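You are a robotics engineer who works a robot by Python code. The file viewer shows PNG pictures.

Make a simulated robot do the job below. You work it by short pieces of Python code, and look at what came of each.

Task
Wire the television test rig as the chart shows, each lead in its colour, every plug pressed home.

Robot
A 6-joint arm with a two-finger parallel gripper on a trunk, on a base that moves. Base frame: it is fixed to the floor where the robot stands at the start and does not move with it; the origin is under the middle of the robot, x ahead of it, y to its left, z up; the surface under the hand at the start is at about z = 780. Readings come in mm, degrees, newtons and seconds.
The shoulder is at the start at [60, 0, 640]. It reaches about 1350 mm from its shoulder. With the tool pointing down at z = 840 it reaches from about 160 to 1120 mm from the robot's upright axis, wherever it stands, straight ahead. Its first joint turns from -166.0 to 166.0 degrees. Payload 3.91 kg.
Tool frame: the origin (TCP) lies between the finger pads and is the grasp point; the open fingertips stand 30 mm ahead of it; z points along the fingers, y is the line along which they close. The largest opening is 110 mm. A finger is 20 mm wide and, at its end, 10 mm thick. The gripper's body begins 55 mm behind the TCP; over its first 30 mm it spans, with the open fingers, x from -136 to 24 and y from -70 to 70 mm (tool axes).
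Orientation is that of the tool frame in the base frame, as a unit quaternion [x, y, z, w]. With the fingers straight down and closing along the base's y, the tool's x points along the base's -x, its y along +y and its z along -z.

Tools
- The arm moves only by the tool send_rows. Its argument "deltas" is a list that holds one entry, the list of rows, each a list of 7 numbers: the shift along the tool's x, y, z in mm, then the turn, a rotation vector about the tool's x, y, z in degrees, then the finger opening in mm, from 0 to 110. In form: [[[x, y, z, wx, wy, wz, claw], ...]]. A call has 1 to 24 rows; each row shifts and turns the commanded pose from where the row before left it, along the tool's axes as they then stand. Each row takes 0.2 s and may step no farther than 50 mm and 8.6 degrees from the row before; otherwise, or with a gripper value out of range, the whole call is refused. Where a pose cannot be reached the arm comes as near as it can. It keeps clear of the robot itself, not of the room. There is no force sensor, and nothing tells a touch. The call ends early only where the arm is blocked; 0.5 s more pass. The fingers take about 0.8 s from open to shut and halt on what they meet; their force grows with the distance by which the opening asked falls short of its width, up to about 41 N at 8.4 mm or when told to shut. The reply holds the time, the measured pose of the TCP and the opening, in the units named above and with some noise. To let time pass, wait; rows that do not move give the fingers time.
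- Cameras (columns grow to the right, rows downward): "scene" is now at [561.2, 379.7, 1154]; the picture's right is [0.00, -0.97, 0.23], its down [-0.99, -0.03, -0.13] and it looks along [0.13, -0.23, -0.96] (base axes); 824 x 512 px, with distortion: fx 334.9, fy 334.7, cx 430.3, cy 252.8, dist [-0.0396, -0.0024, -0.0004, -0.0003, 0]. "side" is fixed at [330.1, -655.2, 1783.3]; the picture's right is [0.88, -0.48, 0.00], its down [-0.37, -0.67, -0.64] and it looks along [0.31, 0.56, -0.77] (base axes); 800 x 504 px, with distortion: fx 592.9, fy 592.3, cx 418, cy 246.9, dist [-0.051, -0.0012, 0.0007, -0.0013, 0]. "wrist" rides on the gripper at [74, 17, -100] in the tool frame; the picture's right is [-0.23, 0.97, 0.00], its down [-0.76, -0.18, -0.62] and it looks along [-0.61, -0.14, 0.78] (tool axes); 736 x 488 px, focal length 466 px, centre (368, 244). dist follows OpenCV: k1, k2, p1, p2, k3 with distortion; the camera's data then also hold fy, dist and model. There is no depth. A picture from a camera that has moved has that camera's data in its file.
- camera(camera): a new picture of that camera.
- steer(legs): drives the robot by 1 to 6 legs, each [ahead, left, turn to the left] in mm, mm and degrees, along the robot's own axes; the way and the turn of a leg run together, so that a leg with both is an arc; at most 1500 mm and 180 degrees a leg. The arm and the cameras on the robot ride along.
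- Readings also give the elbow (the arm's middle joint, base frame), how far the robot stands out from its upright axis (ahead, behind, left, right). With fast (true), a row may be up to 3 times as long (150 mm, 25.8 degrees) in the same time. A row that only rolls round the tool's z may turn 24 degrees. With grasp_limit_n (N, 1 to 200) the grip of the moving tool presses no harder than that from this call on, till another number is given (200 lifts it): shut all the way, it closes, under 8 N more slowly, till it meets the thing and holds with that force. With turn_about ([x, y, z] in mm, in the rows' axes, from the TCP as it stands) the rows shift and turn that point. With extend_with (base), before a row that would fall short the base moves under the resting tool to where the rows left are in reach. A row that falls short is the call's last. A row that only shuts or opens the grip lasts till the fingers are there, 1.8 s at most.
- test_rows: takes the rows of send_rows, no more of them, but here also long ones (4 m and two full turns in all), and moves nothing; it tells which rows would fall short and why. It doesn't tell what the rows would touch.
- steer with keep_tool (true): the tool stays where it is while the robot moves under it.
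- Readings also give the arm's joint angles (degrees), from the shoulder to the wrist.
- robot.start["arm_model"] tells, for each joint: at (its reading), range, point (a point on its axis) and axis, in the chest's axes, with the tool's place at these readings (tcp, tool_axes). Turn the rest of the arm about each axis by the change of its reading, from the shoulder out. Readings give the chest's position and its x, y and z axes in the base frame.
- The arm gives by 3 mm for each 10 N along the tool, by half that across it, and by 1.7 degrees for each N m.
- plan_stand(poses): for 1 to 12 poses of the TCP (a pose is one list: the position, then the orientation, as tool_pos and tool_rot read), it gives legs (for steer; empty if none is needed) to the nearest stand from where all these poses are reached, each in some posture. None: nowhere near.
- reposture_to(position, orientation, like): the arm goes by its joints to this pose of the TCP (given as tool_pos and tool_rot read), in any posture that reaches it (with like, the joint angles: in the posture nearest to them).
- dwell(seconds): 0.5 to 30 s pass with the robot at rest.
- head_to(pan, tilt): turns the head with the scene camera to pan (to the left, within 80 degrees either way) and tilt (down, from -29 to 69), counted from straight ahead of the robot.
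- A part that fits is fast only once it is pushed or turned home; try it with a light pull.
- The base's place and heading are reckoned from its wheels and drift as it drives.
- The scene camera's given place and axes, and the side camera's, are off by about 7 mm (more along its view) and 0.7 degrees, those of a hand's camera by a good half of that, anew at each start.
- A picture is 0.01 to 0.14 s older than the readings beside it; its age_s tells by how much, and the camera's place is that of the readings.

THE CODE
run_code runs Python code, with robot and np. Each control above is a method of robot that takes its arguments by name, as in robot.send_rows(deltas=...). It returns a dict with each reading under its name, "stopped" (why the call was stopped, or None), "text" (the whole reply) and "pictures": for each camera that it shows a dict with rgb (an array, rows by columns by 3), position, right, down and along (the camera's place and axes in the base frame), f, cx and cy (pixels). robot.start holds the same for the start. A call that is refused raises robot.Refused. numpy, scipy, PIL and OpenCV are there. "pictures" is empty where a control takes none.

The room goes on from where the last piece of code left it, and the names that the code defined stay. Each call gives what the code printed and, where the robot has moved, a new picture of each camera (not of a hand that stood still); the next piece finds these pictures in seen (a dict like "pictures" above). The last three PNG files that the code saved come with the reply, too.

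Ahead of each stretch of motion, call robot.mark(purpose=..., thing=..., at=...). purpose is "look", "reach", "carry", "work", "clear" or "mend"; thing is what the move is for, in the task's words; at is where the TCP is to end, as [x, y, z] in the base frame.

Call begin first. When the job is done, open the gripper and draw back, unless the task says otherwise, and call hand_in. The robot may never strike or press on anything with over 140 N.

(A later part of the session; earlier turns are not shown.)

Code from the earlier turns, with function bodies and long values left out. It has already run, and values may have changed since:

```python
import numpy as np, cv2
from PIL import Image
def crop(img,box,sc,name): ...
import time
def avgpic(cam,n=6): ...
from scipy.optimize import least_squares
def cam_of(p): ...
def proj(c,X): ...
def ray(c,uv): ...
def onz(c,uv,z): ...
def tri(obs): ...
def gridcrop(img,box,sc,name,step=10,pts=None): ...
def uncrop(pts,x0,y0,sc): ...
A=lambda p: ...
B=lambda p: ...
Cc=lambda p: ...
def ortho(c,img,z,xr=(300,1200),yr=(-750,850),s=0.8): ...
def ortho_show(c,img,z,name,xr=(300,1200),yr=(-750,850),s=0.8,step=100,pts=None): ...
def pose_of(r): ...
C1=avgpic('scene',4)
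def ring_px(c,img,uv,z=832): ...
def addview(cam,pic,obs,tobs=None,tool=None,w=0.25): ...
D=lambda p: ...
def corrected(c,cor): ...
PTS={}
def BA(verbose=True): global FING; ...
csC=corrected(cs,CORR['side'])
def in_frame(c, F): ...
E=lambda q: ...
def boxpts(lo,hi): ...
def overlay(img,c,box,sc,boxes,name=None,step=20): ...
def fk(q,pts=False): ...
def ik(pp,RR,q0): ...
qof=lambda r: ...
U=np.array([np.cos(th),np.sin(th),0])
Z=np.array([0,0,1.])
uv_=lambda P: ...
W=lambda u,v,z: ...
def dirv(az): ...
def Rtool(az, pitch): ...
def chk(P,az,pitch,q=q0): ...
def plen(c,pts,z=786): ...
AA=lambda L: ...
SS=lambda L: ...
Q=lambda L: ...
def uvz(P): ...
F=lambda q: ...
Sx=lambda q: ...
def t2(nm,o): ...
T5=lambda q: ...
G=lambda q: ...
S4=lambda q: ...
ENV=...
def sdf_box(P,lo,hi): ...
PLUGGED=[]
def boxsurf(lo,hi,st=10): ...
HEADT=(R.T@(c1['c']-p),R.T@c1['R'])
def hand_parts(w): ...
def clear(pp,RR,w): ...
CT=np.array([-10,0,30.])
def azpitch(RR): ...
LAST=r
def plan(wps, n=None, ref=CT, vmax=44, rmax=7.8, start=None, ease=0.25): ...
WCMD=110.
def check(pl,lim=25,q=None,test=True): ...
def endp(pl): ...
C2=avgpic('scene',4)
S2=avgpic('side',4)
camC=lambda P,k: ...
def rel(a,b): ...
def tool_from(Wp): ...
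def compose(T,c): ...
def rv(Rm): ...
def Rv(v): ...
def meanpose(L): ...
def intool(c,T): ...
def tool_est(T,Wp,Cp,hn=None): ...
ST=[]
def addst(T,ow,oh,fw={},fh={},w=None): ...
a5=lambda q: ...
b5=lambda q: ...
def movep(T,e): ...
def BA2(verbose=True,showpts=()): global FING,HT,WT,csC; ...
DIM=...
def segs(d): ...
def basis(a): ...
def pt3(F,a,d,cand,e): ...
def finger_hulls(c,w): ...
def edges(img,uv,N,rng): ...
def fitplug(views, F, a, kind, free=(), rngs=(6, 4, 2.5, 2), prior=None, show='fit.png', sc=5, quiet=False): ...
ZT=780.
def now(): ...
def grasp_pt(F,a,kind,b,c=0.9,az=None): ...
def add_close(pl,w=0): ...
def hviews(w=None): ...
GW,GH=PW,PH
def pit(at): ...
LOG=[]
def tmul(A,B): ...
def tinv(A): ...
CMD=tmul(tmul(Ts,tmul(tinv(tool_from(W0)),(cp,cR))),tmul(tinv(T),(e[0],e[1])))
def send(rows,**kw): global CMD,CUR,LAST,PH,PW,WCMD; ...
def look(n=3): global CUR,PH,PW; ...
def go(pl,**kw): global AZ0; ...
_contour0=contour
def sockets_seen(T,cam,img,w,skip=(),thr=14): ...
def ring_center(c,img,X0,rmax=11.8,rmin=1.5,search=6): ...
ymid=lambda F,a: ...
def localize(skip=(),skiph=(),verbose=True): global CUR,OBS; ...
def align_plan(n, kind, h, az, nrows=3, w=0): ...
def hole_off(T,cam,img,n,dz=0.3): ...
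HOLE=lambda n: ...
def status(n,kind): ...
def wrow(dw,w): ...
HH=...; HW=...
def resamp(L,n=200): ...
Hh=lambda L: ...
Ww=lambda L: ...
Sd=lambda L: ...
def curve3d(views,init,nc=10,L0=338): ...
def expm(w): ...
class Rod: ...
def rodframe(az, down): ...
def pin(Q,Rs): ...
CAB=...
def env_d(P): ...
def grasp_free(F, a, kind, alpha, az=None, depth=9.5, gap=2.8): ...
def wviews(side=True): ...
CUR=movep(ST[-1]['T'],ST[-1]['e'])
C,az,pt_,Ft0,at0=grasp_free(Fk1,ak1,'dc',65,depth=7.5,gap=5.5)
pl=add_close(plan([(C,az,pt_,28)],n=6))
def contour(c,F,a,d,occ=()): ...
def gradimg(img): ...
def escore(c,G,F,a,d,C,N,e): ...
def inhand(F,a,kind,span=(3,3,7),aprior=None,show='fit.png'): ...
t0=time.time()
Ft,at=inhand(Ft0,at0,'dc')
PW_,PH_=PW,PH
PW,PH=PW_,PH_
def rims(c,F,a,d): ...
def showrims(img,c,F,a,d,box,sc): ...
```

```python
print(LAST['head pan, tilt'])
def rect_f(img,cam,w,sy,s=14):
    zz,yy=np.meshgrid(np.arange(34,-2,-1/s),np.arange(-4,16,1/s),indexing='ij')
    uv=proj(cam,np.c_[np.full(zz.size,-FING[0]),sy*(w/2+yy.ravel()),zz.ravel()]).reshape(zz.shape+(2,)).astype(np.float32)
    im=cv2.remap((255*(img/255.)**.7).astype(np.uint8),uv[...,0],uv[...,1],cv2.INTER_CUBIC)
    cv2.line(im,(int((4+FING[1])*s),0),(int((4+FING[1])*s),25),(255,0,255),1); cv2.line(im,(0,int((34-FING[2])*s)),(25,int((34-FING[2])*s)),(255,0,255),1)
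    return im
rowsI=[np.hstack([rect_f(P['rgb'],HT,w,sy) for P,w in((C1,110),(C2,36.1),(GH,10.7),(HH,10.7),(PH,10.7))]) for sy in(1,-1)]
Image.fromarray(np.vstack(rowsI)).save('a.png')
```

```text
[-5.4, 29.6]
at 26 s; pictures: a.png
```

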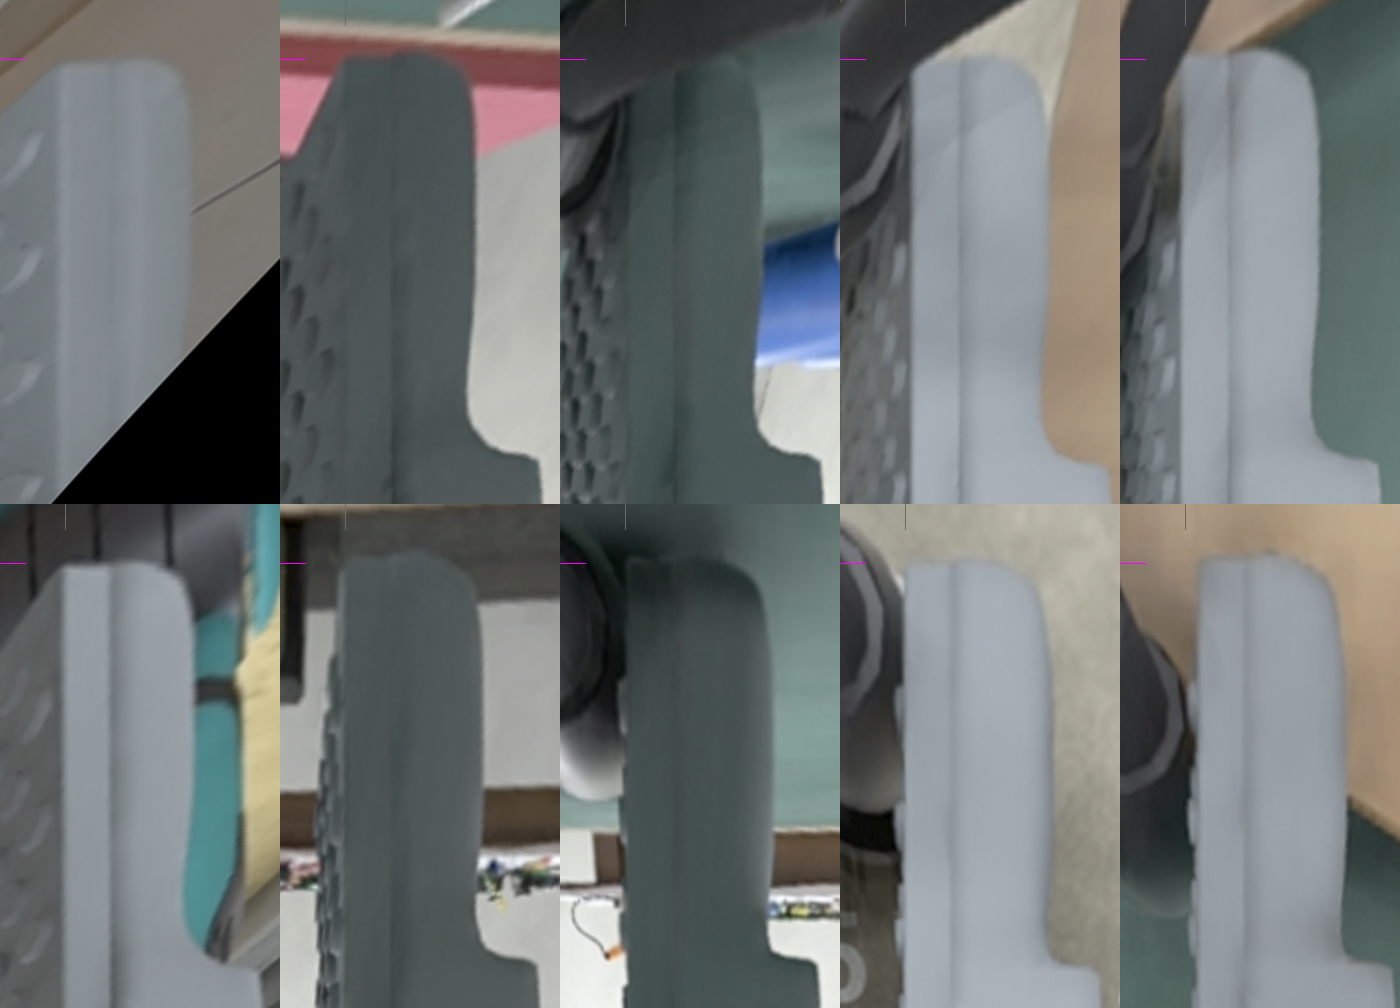

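```python
from scipy.ndimage import gaussian_filter1d
PIV=np.array([-107,0,-135.])
def headrot(c,e):
    Rm=Rv([e[0],0,0])@Rv(c['R'][:,0]*e[1]); d=dict(c); d['R']=Rm@c['R']; d['c']=PIV+Rm@(c['c']-PIV); return d
def finger_marks(img,cam,w):
    out={}; f=np.sqrt(img.astype(np.float32)/255)*255
    def samp(yy,zz,sy):
        Zz,Yy=np.meshgrid(zz,yy,indexing='ij'); uv=proj(cam,np.c_[np.full(Zz.size,-FING[0]),sy*(w/2+Yy.ravel()),Zz.ravel()]).reshape(Zz.shape+(2,)).astype(np.float32)
        return cv2.remap(f,uv[...,0],uv[...,1],cv2.INTER_CUBIC)
    for sy in(1,-1):
        yy=np.arange(-2,8,.04); pr=np.median(samp(yy,np.arange(5,27,.25),sy).mean(-1),0)
        g=gaussian_filter1d(pr,4,order=1); r2=gaussian_filter1d(pr,7,order=2); k=int(3.3/.04)
        s=np.abs(g[:-k])/np.abs(g).max()+np.maximum(r2[k:],0)/r2[k:].max()*1.0; s*=np.abs(yy[:-k]-.8)<1.7
        i=s.argmax(); j=i+k-8+r2[i+k-8:i+k+9].argmax(); yin=yy[j]-3.35
        zz=np.arange(27,33,.04); P=np.median(samp(np.arange(yin+.6,yin+2.8,.2),zz,sy),1); gz=np.linalg.norm(gaussian_filter1d(P,4,axis=0,order=1),axis=1)*(np.abs(zz-29.9)<1.5)
        out[sy]=(yin,zz[gz.argmax()],gz.max()*25)
    return out
def headfix(img,w,verbose=False):
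    m=finger_marks(img,HT0,w); zs=[m[s][1] for s in(1,-1)]; zt=np.mean(zs) if abs(zs[0]-zs[1])<.35 else min(zs,key=lambda z:abs(z-29.9))
    obs={(-1,s):proj(HT0,[-FING[0],s*(w/2+m[s][0]),zt])[0] for s in(1,-1)}
    dw=(m[1][0]+m[-1][0])/2
    o=least_squares(lambda e:np.concatenate([proj(headrot(HT0,e),[-FING[0],s*(w/2+dw),FING[2]])[0]-obs[(-1,s)] for s in(1,-1)]),[0.,0.],diff_step=None)
    if verbose: print({k:np.round(v,2).tolist() for k,v in m.items()},'head play',o.x)
    return o.x,obs,dw
HT0=HT
for P,w in((C2,36.1),(GH,10.7),(HH,10.7),(PH,10.7)): e_,_,_=headfix(P['rgb'],w,True)
HT=headrot(HT0,e_); Ft,at=inhand(Ft0,at0,'dc')
```

```text
{1: [0.81, 31.28, 141.12], -1: [0.85, 30.28, 47.51]} head play [-0.03 -0.1 ]
{1: [0.97, 28.44, 15.31], -1: [0.93, 30.2, 44.99]} head play [-0.01 -0.09]
{1: [1.33, 30.32, 253.08], -1: [0.77, 29.64, 28.4]} head play [0.1  0.02]
{1: [0.53, 30.28, 36.03], -1: [1.73, 29.96, 42.18]} head play [-0.22 -0.07]
grid [15.94  0.   31.28] 67.0 1.48 refined [16.36 -0.1  31.07] 67.8 yaw -0.2
at 26 s; pictures: fit.png
```

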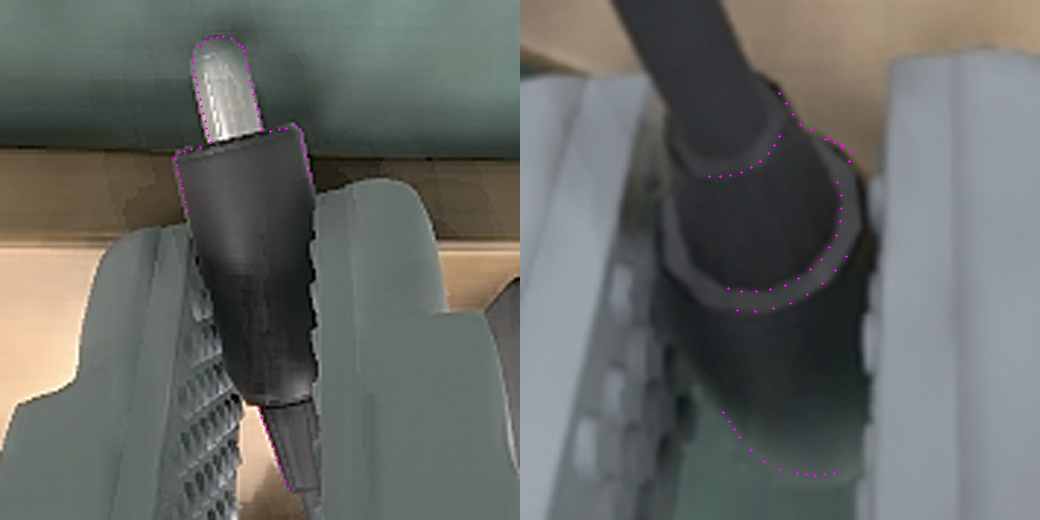

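```python
def look(n=3):
    global PW,PH,CUR,HT,HE,HOBS
    PW=avgpic('wrist',n); PH=avgpic('scene',n); CUR=tool_est(pose_of(LAST),PW,PH)
    LOG.append((qof(LAST),CMD,CUR,pose_of(LAST)))
    try:
        HE,HOBS,dw=headfix(PH['rgb'],LAST['width'])
        if np.abs(HE).max()>.5 or abs(dw-.95)>.5: print('head fix doubtful',HE,dw); HE=np.zeros(2)
    except Exception as ex: print(ex); HE=np.zeros(2)
    HT=headrot(HT0,HE)
def align_plan(n,kind,h,az,nrows=3,w=0):
    return plan([(HOLE(n)+Z*(DIM[kind]['lp']+h),az,pit(at),w)],ref=Ft,n=nrows)
del CAB['black1']
P0=CUR[0]+CUR[1]@Ft; azI=122
pl=plan([(P0+W(-2,8,45),126,-44,0),(W(665,150,868),124,-58,0),(W(700,128,866),azI,pit(at)+2,0),(HOLE('pgP')+Z*(9.6+6),azI,pit(at),0)],ref=Ft,n=13); check(pl,test=False)
e=pl['poses'][-1]; print({k:round(v,1) for k,v in clear(e[0]-19*Z,e[1],11).items() if v<25})
robot.mark(purpose="carry",thing="black lead to the pattern generator's POWER socket",at=endp(pl))
go(pl); print(HE); Ft,at=inhand(Ft,at,'dc',span=(1,1,3)); localize(skip=['pgP']); er=status('pgP','dc')
```

```text
rows 13 max step 17.9 3.5 qmin [-45.   5. 108. -66.  69. 112.] qmax [-41.  13. 115. -40.  87. 123.] dq [1. 2. 1. 3. 3. 1.] OK
  near: {('finger', 'board'): (np.float64(6.9), 0), ('finger', 'table'): (np.float64(18.6), 0), ('finger', 'pg'): (np.float64(18.6), 0)}
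{('finger', 'pg'): np.float64(3.0), ('wcam', 'table'): np.float64(23.4)}
t 29.4 pos [654.41 287.58 878.55] err [-0.59 -0.21  0.42] vs cmd [-2.6   0.18  3.77] rot err [ 0.1  -0.1   0.02] w 10.7 q [-42.3  12.6 109.3 -65.9  86.5 123.6]
[-0.21 -0.16]
grid [16.55 -0.1  31.26] 67.8 1.65 refined [16.6  -0.17 31.1 ] 68.2 yaw -0.1
loc [ 0.29  0.34 -0.69 -0.2   0.05 -0.23] {'h:pgL': 0.1, 'h:pgR': 0.1, 'h:s12': 0.1, 'h:s19': 0.1, 'h:tvS': 0.1, 'h:amI': 0.2, 'h:amP': 0.0, 'h:spL': 0.2}
tip-hole uvz [-0.45  0.17  5.54] face [-0.42  0.14 15.14] lean deg [-0.22  0.18]
at 29 s; pictures: scene, wrist, side, fit.png
```

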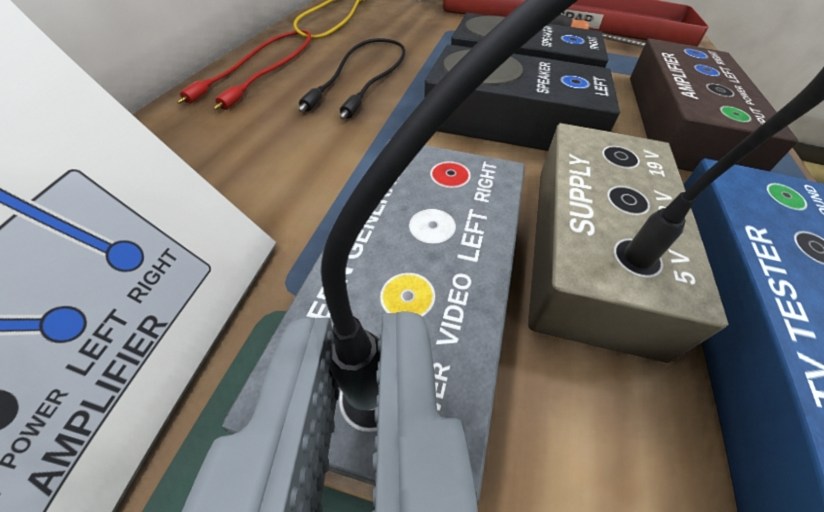

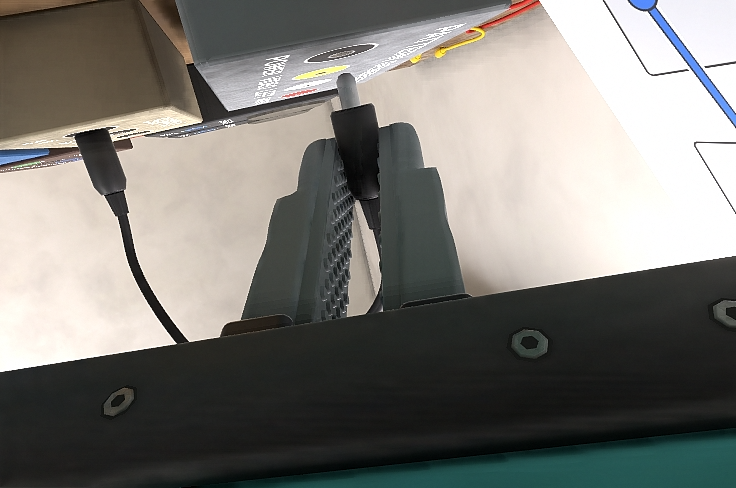

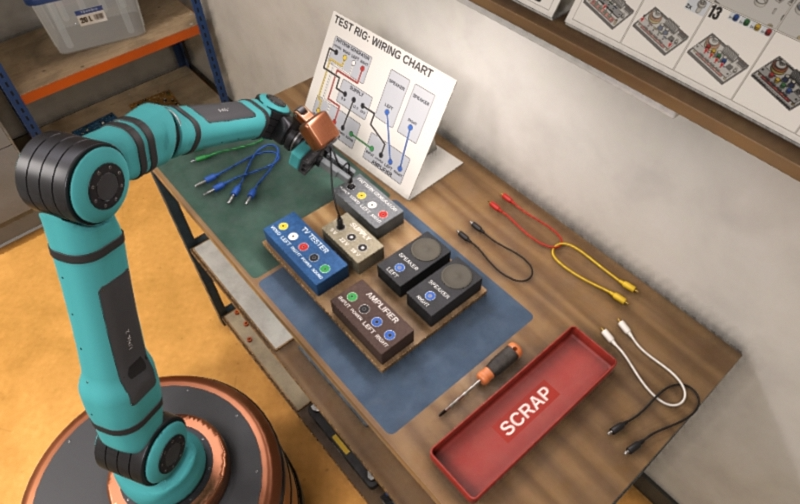

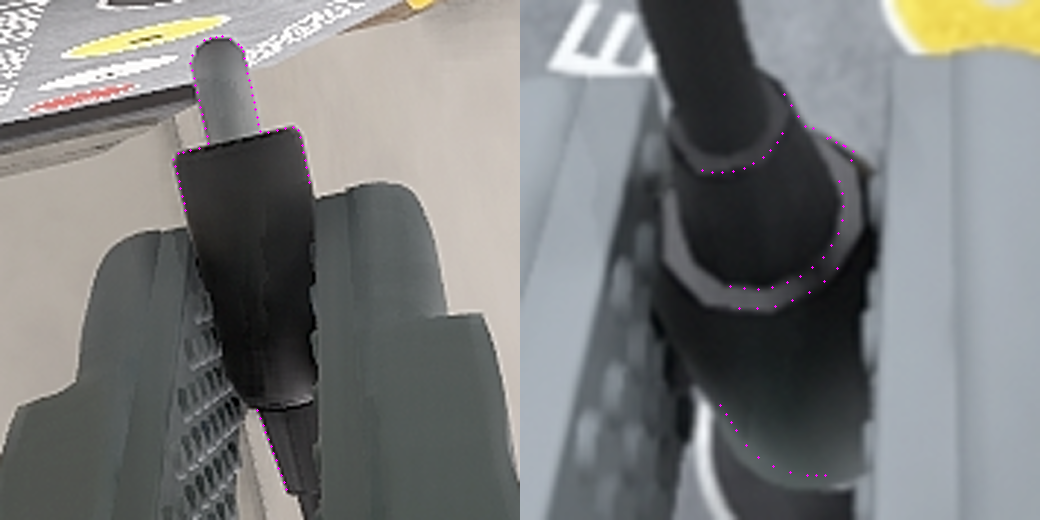

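```python
def ringshow(n,kind,name='a.png'):
    ims=[]
    for cam,P,h,s in((WT,PW,45,5.8),(HT,PH,58,4.5)):
        c=compose(CUR,cam); cen=proj(c,PTS[n]+(8*Z if cam is WT else 10*Z))[0]; box=(int(cen[0]-h),int(max(cen[1]-h,0)),int(cen[0]+h),int(max(cen[1]-h,0))+2*h)
        im=gridcrop((255*(P['rgb']/255.)**.75).astype(np.uint8),box,s,None,1000)
        ring=np.vstack([PTS[n]+10.6*np.array([dirv(a) for a in range(0,360,15)]),HOLE(n)+.3*Z+(DIM[kind]['rp']+1.1)*np.array([dirv(a) for a in range(0,360,30)])])
        for q in (proj(c,ring)-box[:2]+.5)*s-.5: cv2.circle(im,(int(round(q[0])),int(round(q[1]))),1,(255,0,255),-1)
        ims.append(im[:520,:520])
    Image.fromarray(np.hstack(ims)).save(name)
ringshow('pgP','dc')
```

```text
at 29 s; pictures: a.png
```

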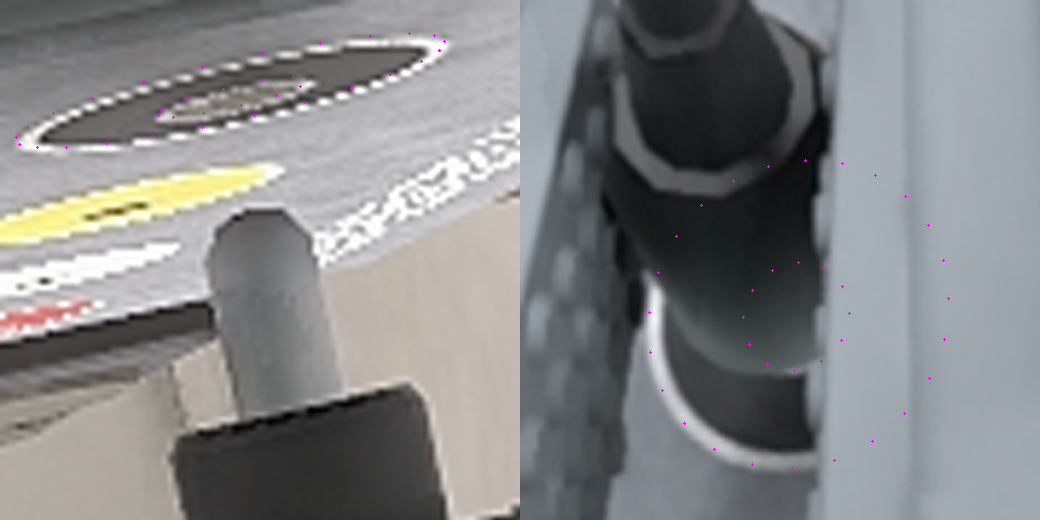

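```python
def stat(n,kind,refit=True,skip=()):
    global Ft,at
    look(); localize(skip=[n]+list(skip),verbose=False)
    if refit: Ft,at=inhand(Ft,at,kind,span=(1.5,.9,4.5))
    er=status(n,kind); return er,er[2]+DIM[kind]['lp']
def downrows(dz,step=4.):
    k=max(1,int(np.ceil(abs(dz)/step))); return [wrow([0,0,dz/k],0) for i in range(k)]
def enter(n,kind,thing,depth=5.5):
    global ZFREE
    er=status(n,kind); z0=er[2]
    robot.mark(purpose="work",thing=thing,at=[float(v) for v in CUR[0]-(z0+DIM[kind]['lp'])*Z])
    d1=max(z0-3,0)*.6+.3
    send([wrow([-er[0],-er[1],-d1],0)]+downrows(-(z0-d1+depth),3.5))
    ZFREE=-depth+DIM[kind]['lp']   # where the face would be if nothing resisted
    er,f=stat(n,kind); print('  give',round(f-ZFREE,1)); return er[2]<-1.2
def press(n,kind,over=6.5,step=4.):
    global ZFREE
    send(downrows(-(ZFREE+over),step)); ZFREE=-over
    er,f=stat(n,kind); print('  give',round(f-ZFREE,1)); return f<0.6
def pull(n,kind,thing,up=2.2):
    global ZFREE
    robot.mark(purpose="work",thing=thing,at=[float(v) for v in CUR[0]])
    send(downrows(up-ZFREE,4.6)); ZFREE=up
    er,f=stat(n,kind); print('  give',round(f-ZFREE,1)); return f<0.7
ok=enter('pgP','dc',"press the black plug into the pattern generator's POWER socket") and press('pgP','dc') and pull('pgP','dc',"light pull on the black plug in the POWER socket")
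print(ok); ringshow('pgP','dc')
```

```text
tip-hole uvz [-0.45  0.17  5.54] face [-0.42  0.14 15.14] lean deg [-0.22  0.18]
grid [16.43 -0.17 30.84] 67.7 1.56 refined [16.71 -0.24 31.08] 67.9 yaw -0.5
tip-hole uvz [ 0.17  0.08 -3.87] face [0.23 0.13 5.73] lean deg [-0.34 -0.3 ]
  give 1.6
grid [16.59 -0.24 30.7 ] 67.9 1.32 refined [16.63 -0.07 30.8 ] 67.9 yaw -0.1
tip-hole uvz [ 0.25  0.09 -9.32] face [0.18 0.22 0.28] lean deg [ 0.42 -0.75]
  give 6.8
grid [16.58 -0.07 30.91] 67.4 1.34 refined [16.72 -0.05 30.84] 67.9 yaw -0.1
tip-hole uvz [ 0.2   0.2  -9.22] face [0.2  0.22 0.38] lean deg [-0.02 -0.08]
  give -1.8
True
at 32 s; pictures: scene, wrist, side, fit.png, a.png
```

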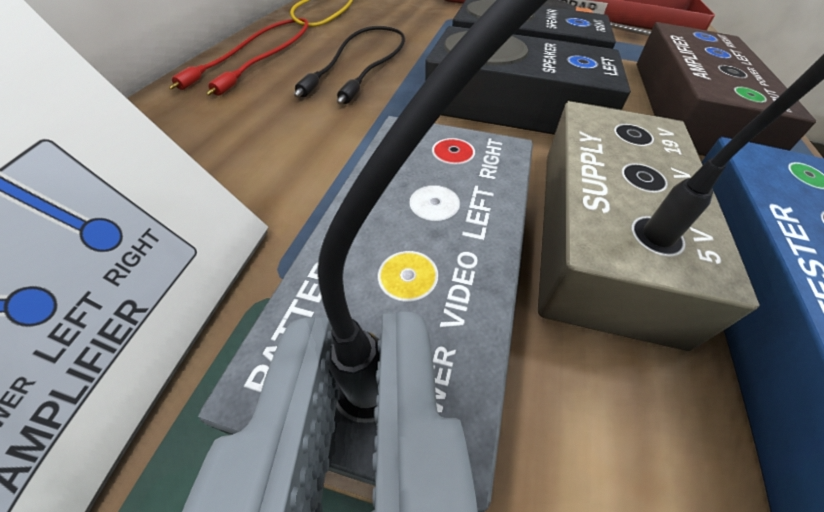

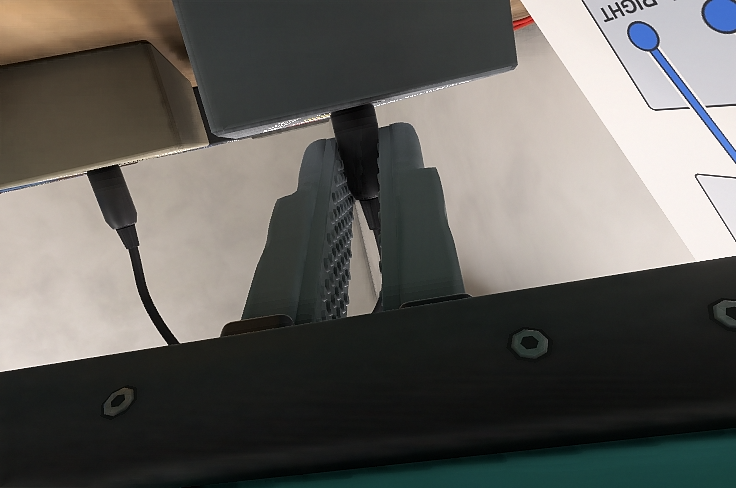

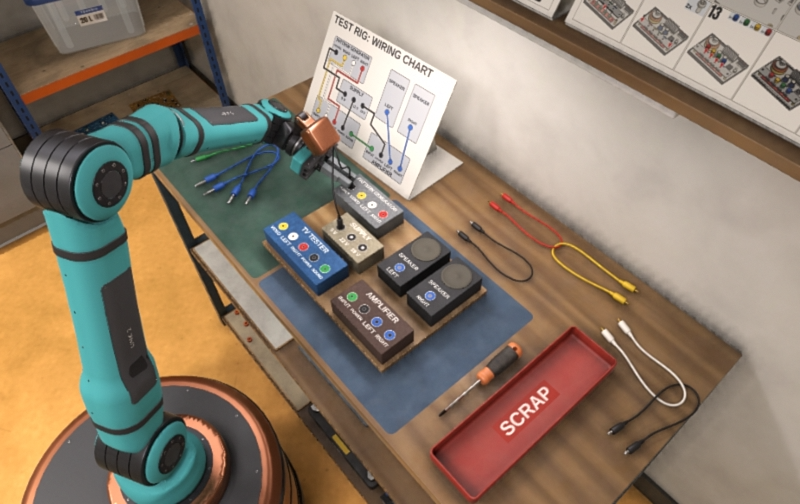

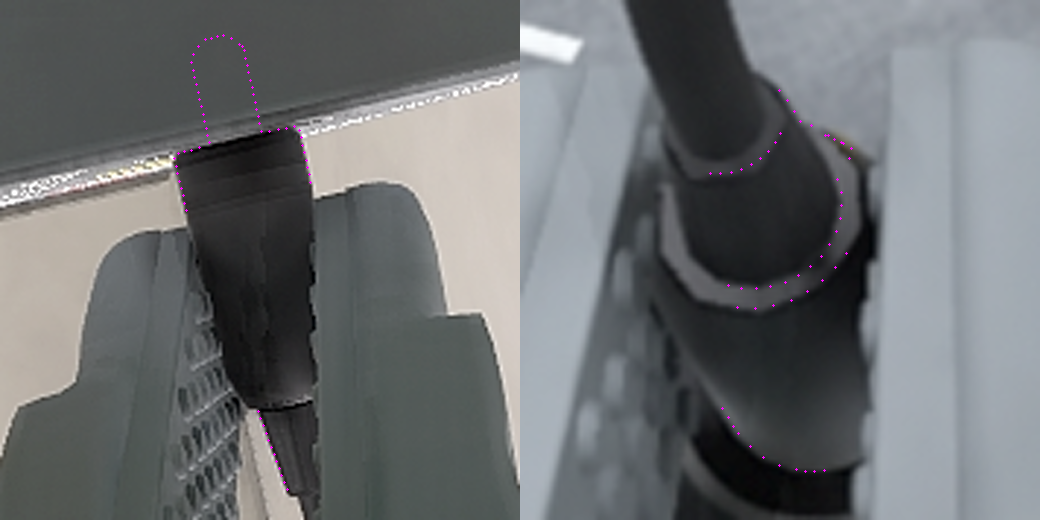

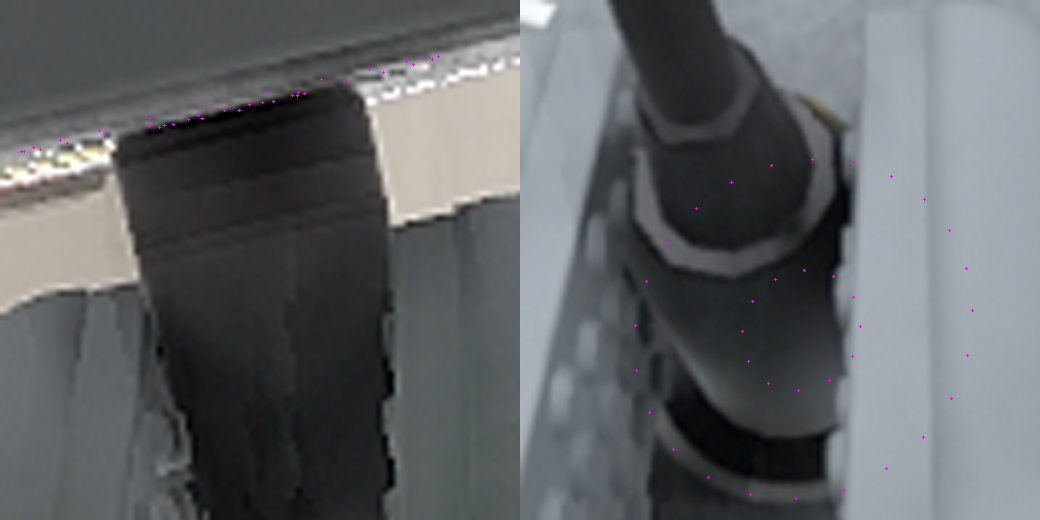

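```python
PS=avgpic('side',6); gridcrop((255*(PS['rgb']/255.)**.7).astype(np.uint8),(270,90,400,245),6,'a.png',20)
```

```text
at 32 s; pictures: a.png
```

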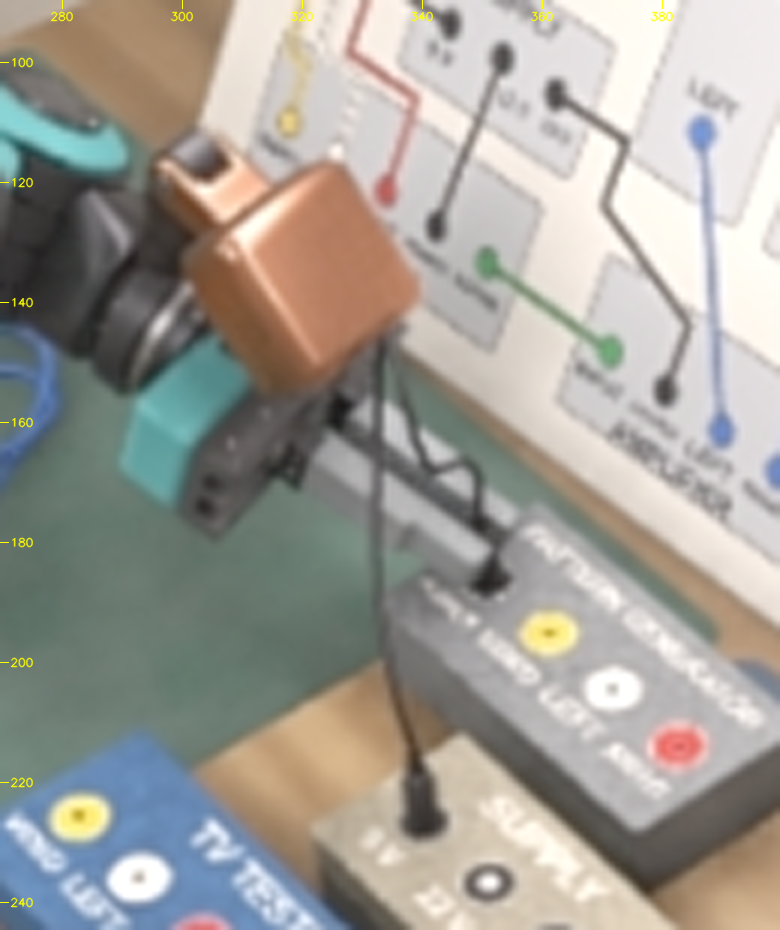

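```python
def release(wps,thing,w0=24,n=None,test=False,dry=False):
    global WCMD
    w_=WCMD; WCMD=w0; pl=plan(wps,n=n); WCMD=w_
    pl['rows'].insert(0,[0,0,0,0,0,0,w0]); pl['poses'].insert(0,(CUR[0],CUR[1],w0)); check(pl,test=test)
    if dry: return pl
    robot.mark(purpose="clear",thing=thing,at=endp(pl)); go(pl)
PLUGGED.append('pgP'); P0=CUR[0]+CUR[1]@CT; h=dirv(122)
release([(P0+h*55+6*Z,123,-66,30),(P0+h*115+40*Z,135,-55,34)],"black plug in the pattern generator's POWER socket",n=8)
```

```text
rows 9 max step 25.3 4.5 qmin [-51.   8. 107. -66.  80. 114.] qmax [-42.  14. 110. -56.  88. 125.] dq [2. 2. 1. 2. 3. 3.] OK
  near: {('finger', 'plug_pgP'): (np.float64(1.3), 0), ('finger', 'pg'): (np.float64(7.1), 0)}
t 35.4 pos [589.35 377.88 910.87] err [-0.2  -2.07  0.74] vs cmd [-1.94 -1.05  1.78] rot err [ 0.23 -0.19 -0.03] w 33.6 q [-50.5   7.7 107.4 -56.   79.8 114.2]
at 35 s; pictures: scene, wrist, side
```

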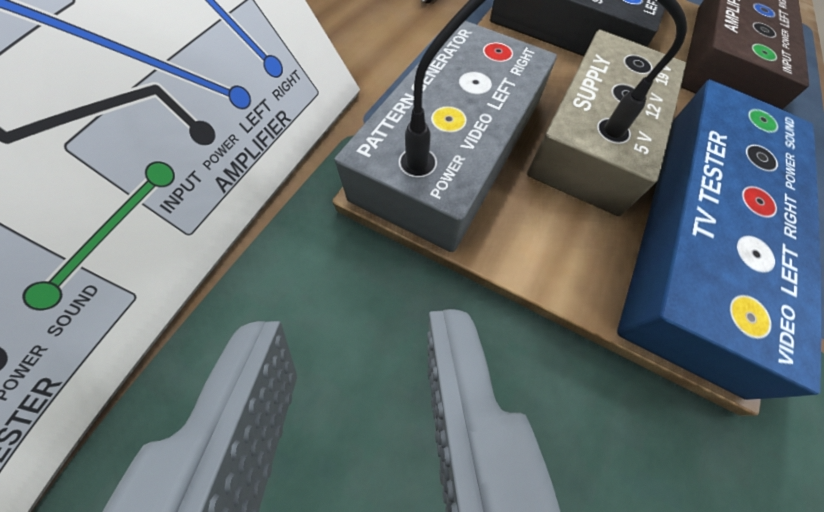

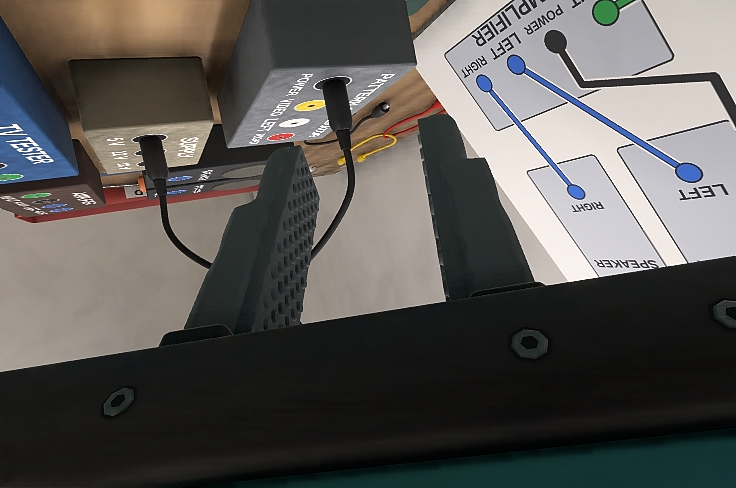

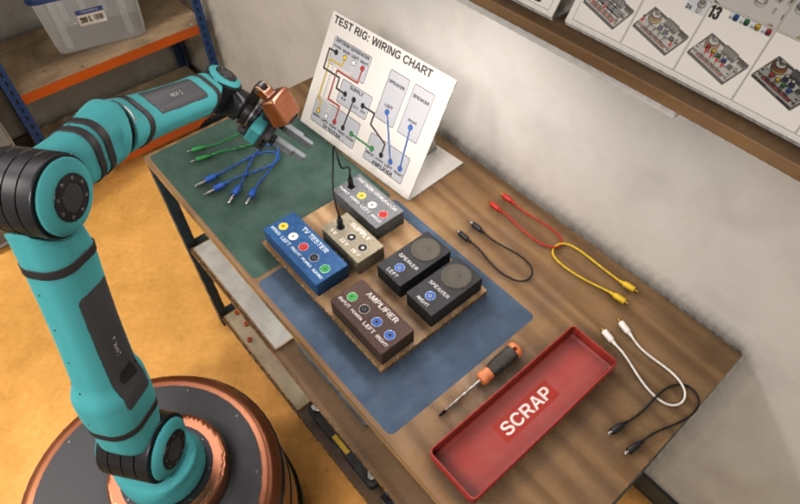

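```python
localize(); PS=avgpic('side',8)
K4=lambda L:uncrop(L,560,320,4)
print('skirt bottom',uvz(onz(csC,K4([(293,661),(335,700),(372,733)]),0)))
print('table corner',uvz(onz(csC,K4([(728,140),(480,415),(215,733)]),780)))
gridcrop(PS['rgb'],(615,455,695,504),12,'a.png',10)
T1=movep(ST[1]['T'],ST[1]['e'])
overlay(S2['rgb'],csC,(262,105,332,175),12,[T1[0]+boxpts((-24,-60,-68),(24,60,-55))@T1[1].T],'b.png',10)
ortho_show(csC,PS['rgb'],786,'c.png',xr=(780,1170),yr=(-560,160),s=2,step=50)
```

```text
loc [ 0.63  0.04  0.14 -0.19  0.16 -0.19] {'w:pgV': 1.2, 'w:pgL': 0.6, 'w:pgR': 0.7, 'h:pgV': 0.4, 'h:pgL': 0.2, 'h:pgR': 0.5, 'h:s19': 0.5, 'h:tvV': 0.2, 'h:tvL': 0.1, 'h:tvR': 0.1, 'h:tvP': 0.1, 'h:tvS': 0.1, 'h:amI': 0.1}
skirt bottom [[1036.38 -706.69    0.  ]
 [1036.23 -745.03    0.  ]
 [1036.91 -777.71    0.  ]]
table corner [[1030.41 -703.4   780.  ]
 [ 817.1  -700.66  780.  ]
 [ 616.23 -705.65  780.  ]]
at 35 s; pictures: a.png, b.png, c.png
```

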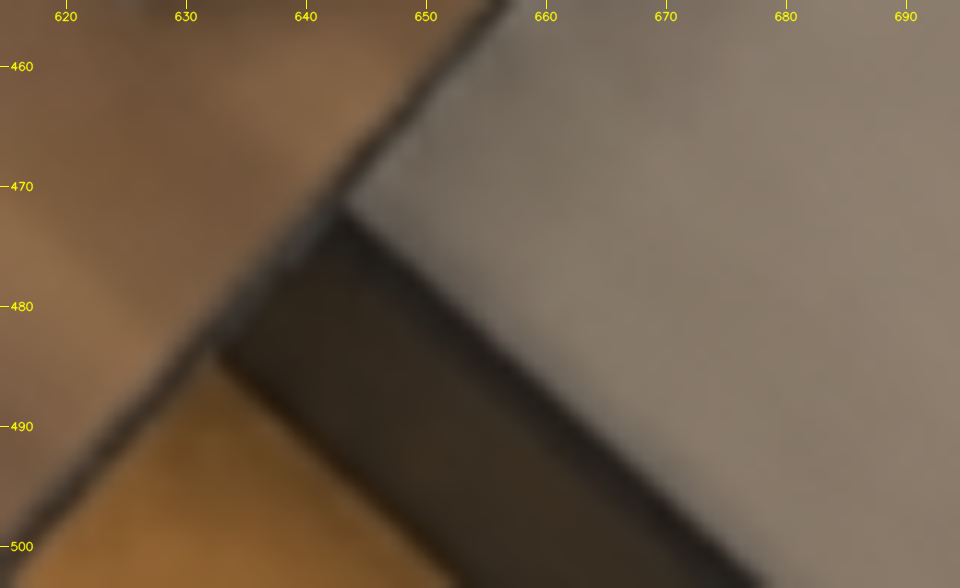

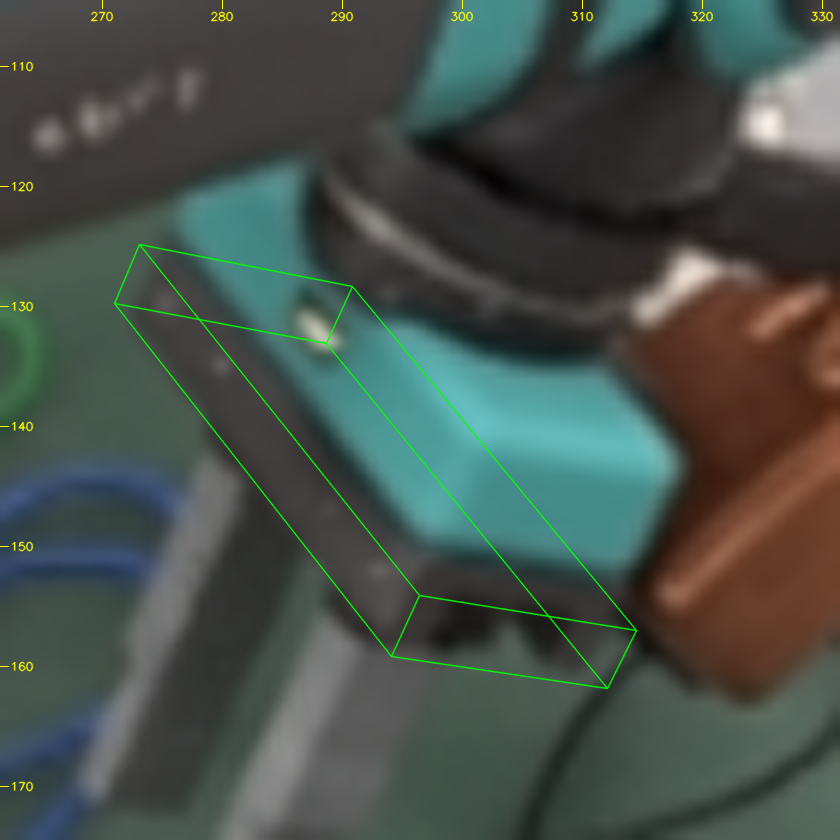

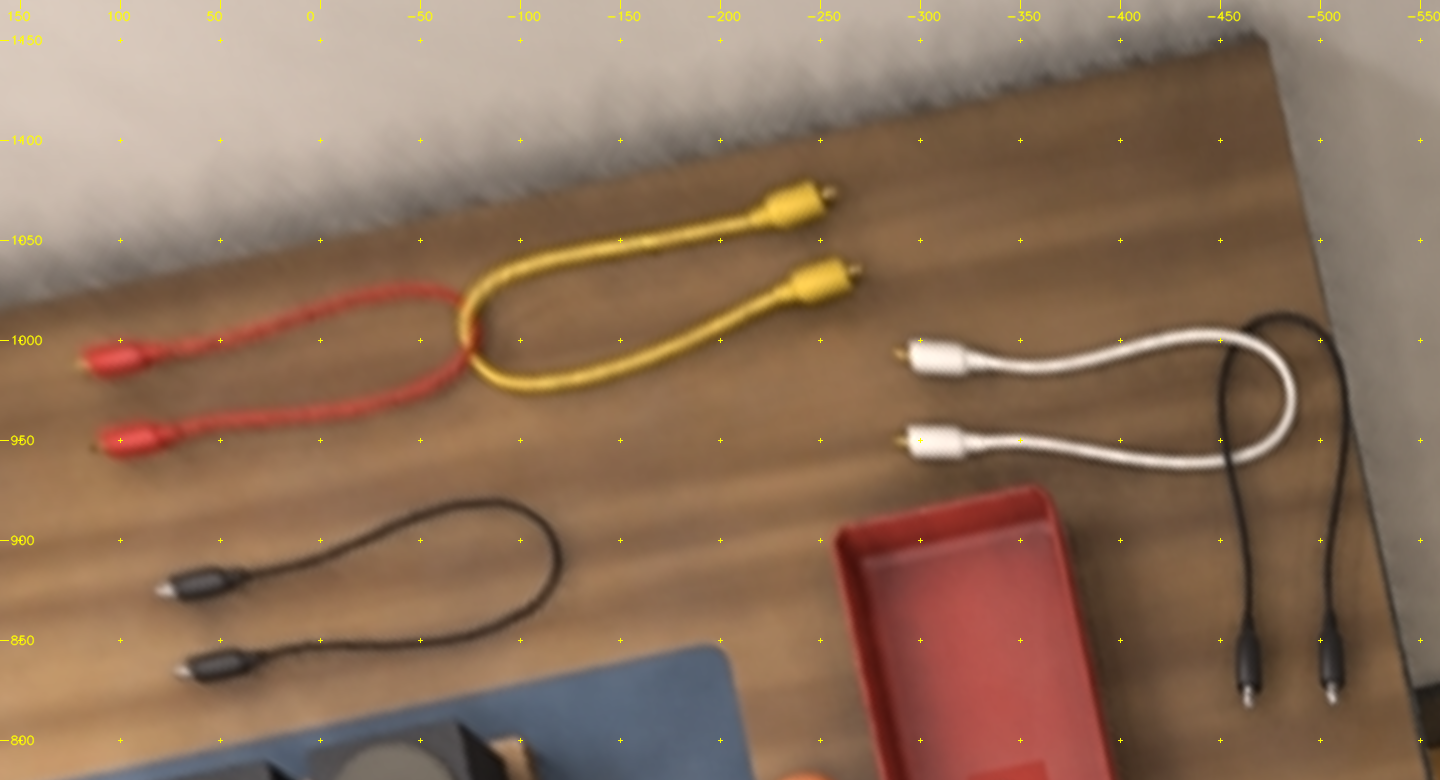

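```python
ENV['wall']=((1040,-2000,0),(1200,2000,2500))
def hand_parts(w):
    f=np.vstack([boxsurf((-10,w/2,5),(10,w/2+11,30),5),boxsurf((-10,w/2,-55),(10,w/2+16,5),6)])
    an=np.linspace(0,6.28,16)
    return dict(finger=np.vstack([f,f*[1,-1,1]]),body=boxsurf((-24,-56,-110),(24,56,-55)),flange=np.array([[rr*np.cos(a),rr*np.sin(a),z] for a in an for z,rr in((-110,42),(-150,45),(-180,62),(-205,68),(-240,60))]),
      wcam=np.vstack([boxsurf((66,2,-130),(98,38,-92)),boxsurf((35,2,-130),(70,25,-112))]),head=HEADT[0]+boxsurf((-33,-19,-76),(33,19,-15))@HEADT[1].T,bracket=boxsurf((-115,-15,-150),(-30,15,-120)))
CAB['black1']=resamp([PTS['s5']+36*Z,W(625,55,905),W(650,100,925),W(680,135,950),W(690,120,935),W(695,105,910),W(706,120,890),PTS['pgP']+36*Z],60)
Fy=np.array([1071,-248.5,788.]); ay=dirv(-71); AZ0=135
C=Fy-ay*19.5; C[2]=ZT+1; azg=310
Rm=Rtool(azg,35); print({k:round(v,1) for k,v in clear(C-Rm@CT,Rm,36).items() if v<30})
pre=C+np.array([0,0,60])-12*U
mid=W(640,-80,1060)
pl=plan([(W(610,150,990),160,-40,36),(mid,225,-8,36)],n=20); check(pl,test=False)
e=pl['poses'][-1]; AZ0=225
pl2=plan([(W(880,-360,930),292,26,38),(pre,azg,35,38)],start=(e[0],e[1]),n=20); check(pl2,q=pl['q'],test=False); AZ0=135
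```

```text
{('finger', 'table'): np.float64(1.0), ('finger', 'wall'): np.float64(14.0), ('body', 'wall'): np.float64(7.6), ('head', 'table'): np.float64(12.1)}
rows 20 max step 31.6 6.7 qmin [-50. -15.  93. -56.  59. -42.] qmax [ -3.   8. 112.   6.  85. 113.] dq [ 5.  4.  3.  7.  4. 13.] OK
  near: {}
rows 20 max step 38.7 6.9 qmin [  -3.   -3.   67.  -28.   55. -127.] qmax [  8.  35.  92.   5.  92. -43.] dq [1. 3. 3. 3. 5. 7.] OK
  near: {('forearm', 'shelf'): (np.float64(-57.0), 10), ('flange', 'shelf'): (np.float64(-47.2), 10), ('body', 'wall'): (np.float64(19.6), 19), ('bracket', 'shelf'): (np.float64(23.0), 7)}
at 35 s; pictures: none, as the robot has not moved
```

```python
del ENV['shelf']
_env1=env_d
def env_d(P):
    o=_env1(P); u=P@U; o['shelf']=np.maximum((1165+(1040-u)*.7-P[:,2])/1.22,720-u); return o
mid=W(660,-110,1000)
pl=plan([(W(600,140,990),160,-42,36),(W(590,0,1020),195,-25,36),(mid,228,-5,36)],n=20); check(pl,test=False)
e=pl['poses'][-1]; AZ0=228
pl2=plan([(W(850,-340,900),285,24,38),(pre,azg,35,38)],start=(e[0],e[1]),n=19); check(pl2,q=pl['q'],test=False,lim=40); AZ0=135
robot.mark(purpose="reach",thing="yellow lead, first plug",at=endp(pl2))
go(pl); localize()
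```

```text
rows 20 max step 36.2 7.1 qmin [-50. -18.  96. -56.  56. -47.] qmax [ -1.   8. 115.   7.  82. 113.] dq [ 6.  5.  3.  9.  4. 16.] OK
  near: {}
rows 19 max step 37.1 6.6 qmin [  -1.   -0.   67.  -28.   55. -127.] qmax [  8.  35.  95.   3.  86. -48.] dq [1. 3. 2. 3. 4. 6.] OK
  near: {('body', 'wall'): (np.float64(19.6), 18), ('finger', 'wall'): (np.float64(25.2), 18)}
t 40.5 pos [ 662.56   21.76 1025.75] err [ 2.59  0.14 -3.26] vs cmd [-1.43 -1.05 -0.25] rot err [ 0.35 -0.45  0.44] w 35.9 q [ -0.7  -1.   96.    4.1  81.1 -48.3]
loc [ 0.97 -0.01  0.22  0.03  0.49  0.01] {'w:pgV': 1.1, 'w:pgL': 0.9, 'h:s12': 0.6, 'h:s19': 0.6, 'h:tvR': 0.2, 'h:tvP': 0.2, 'h:tvS': 0.1, 'h:amI': 0.2, 'h:amP': 0.3, 'h:amL': 0.4, 'h:spL': 0.2, 'h:spR': 0.3}
at 40 s; pictures: scene, wrist, side
```

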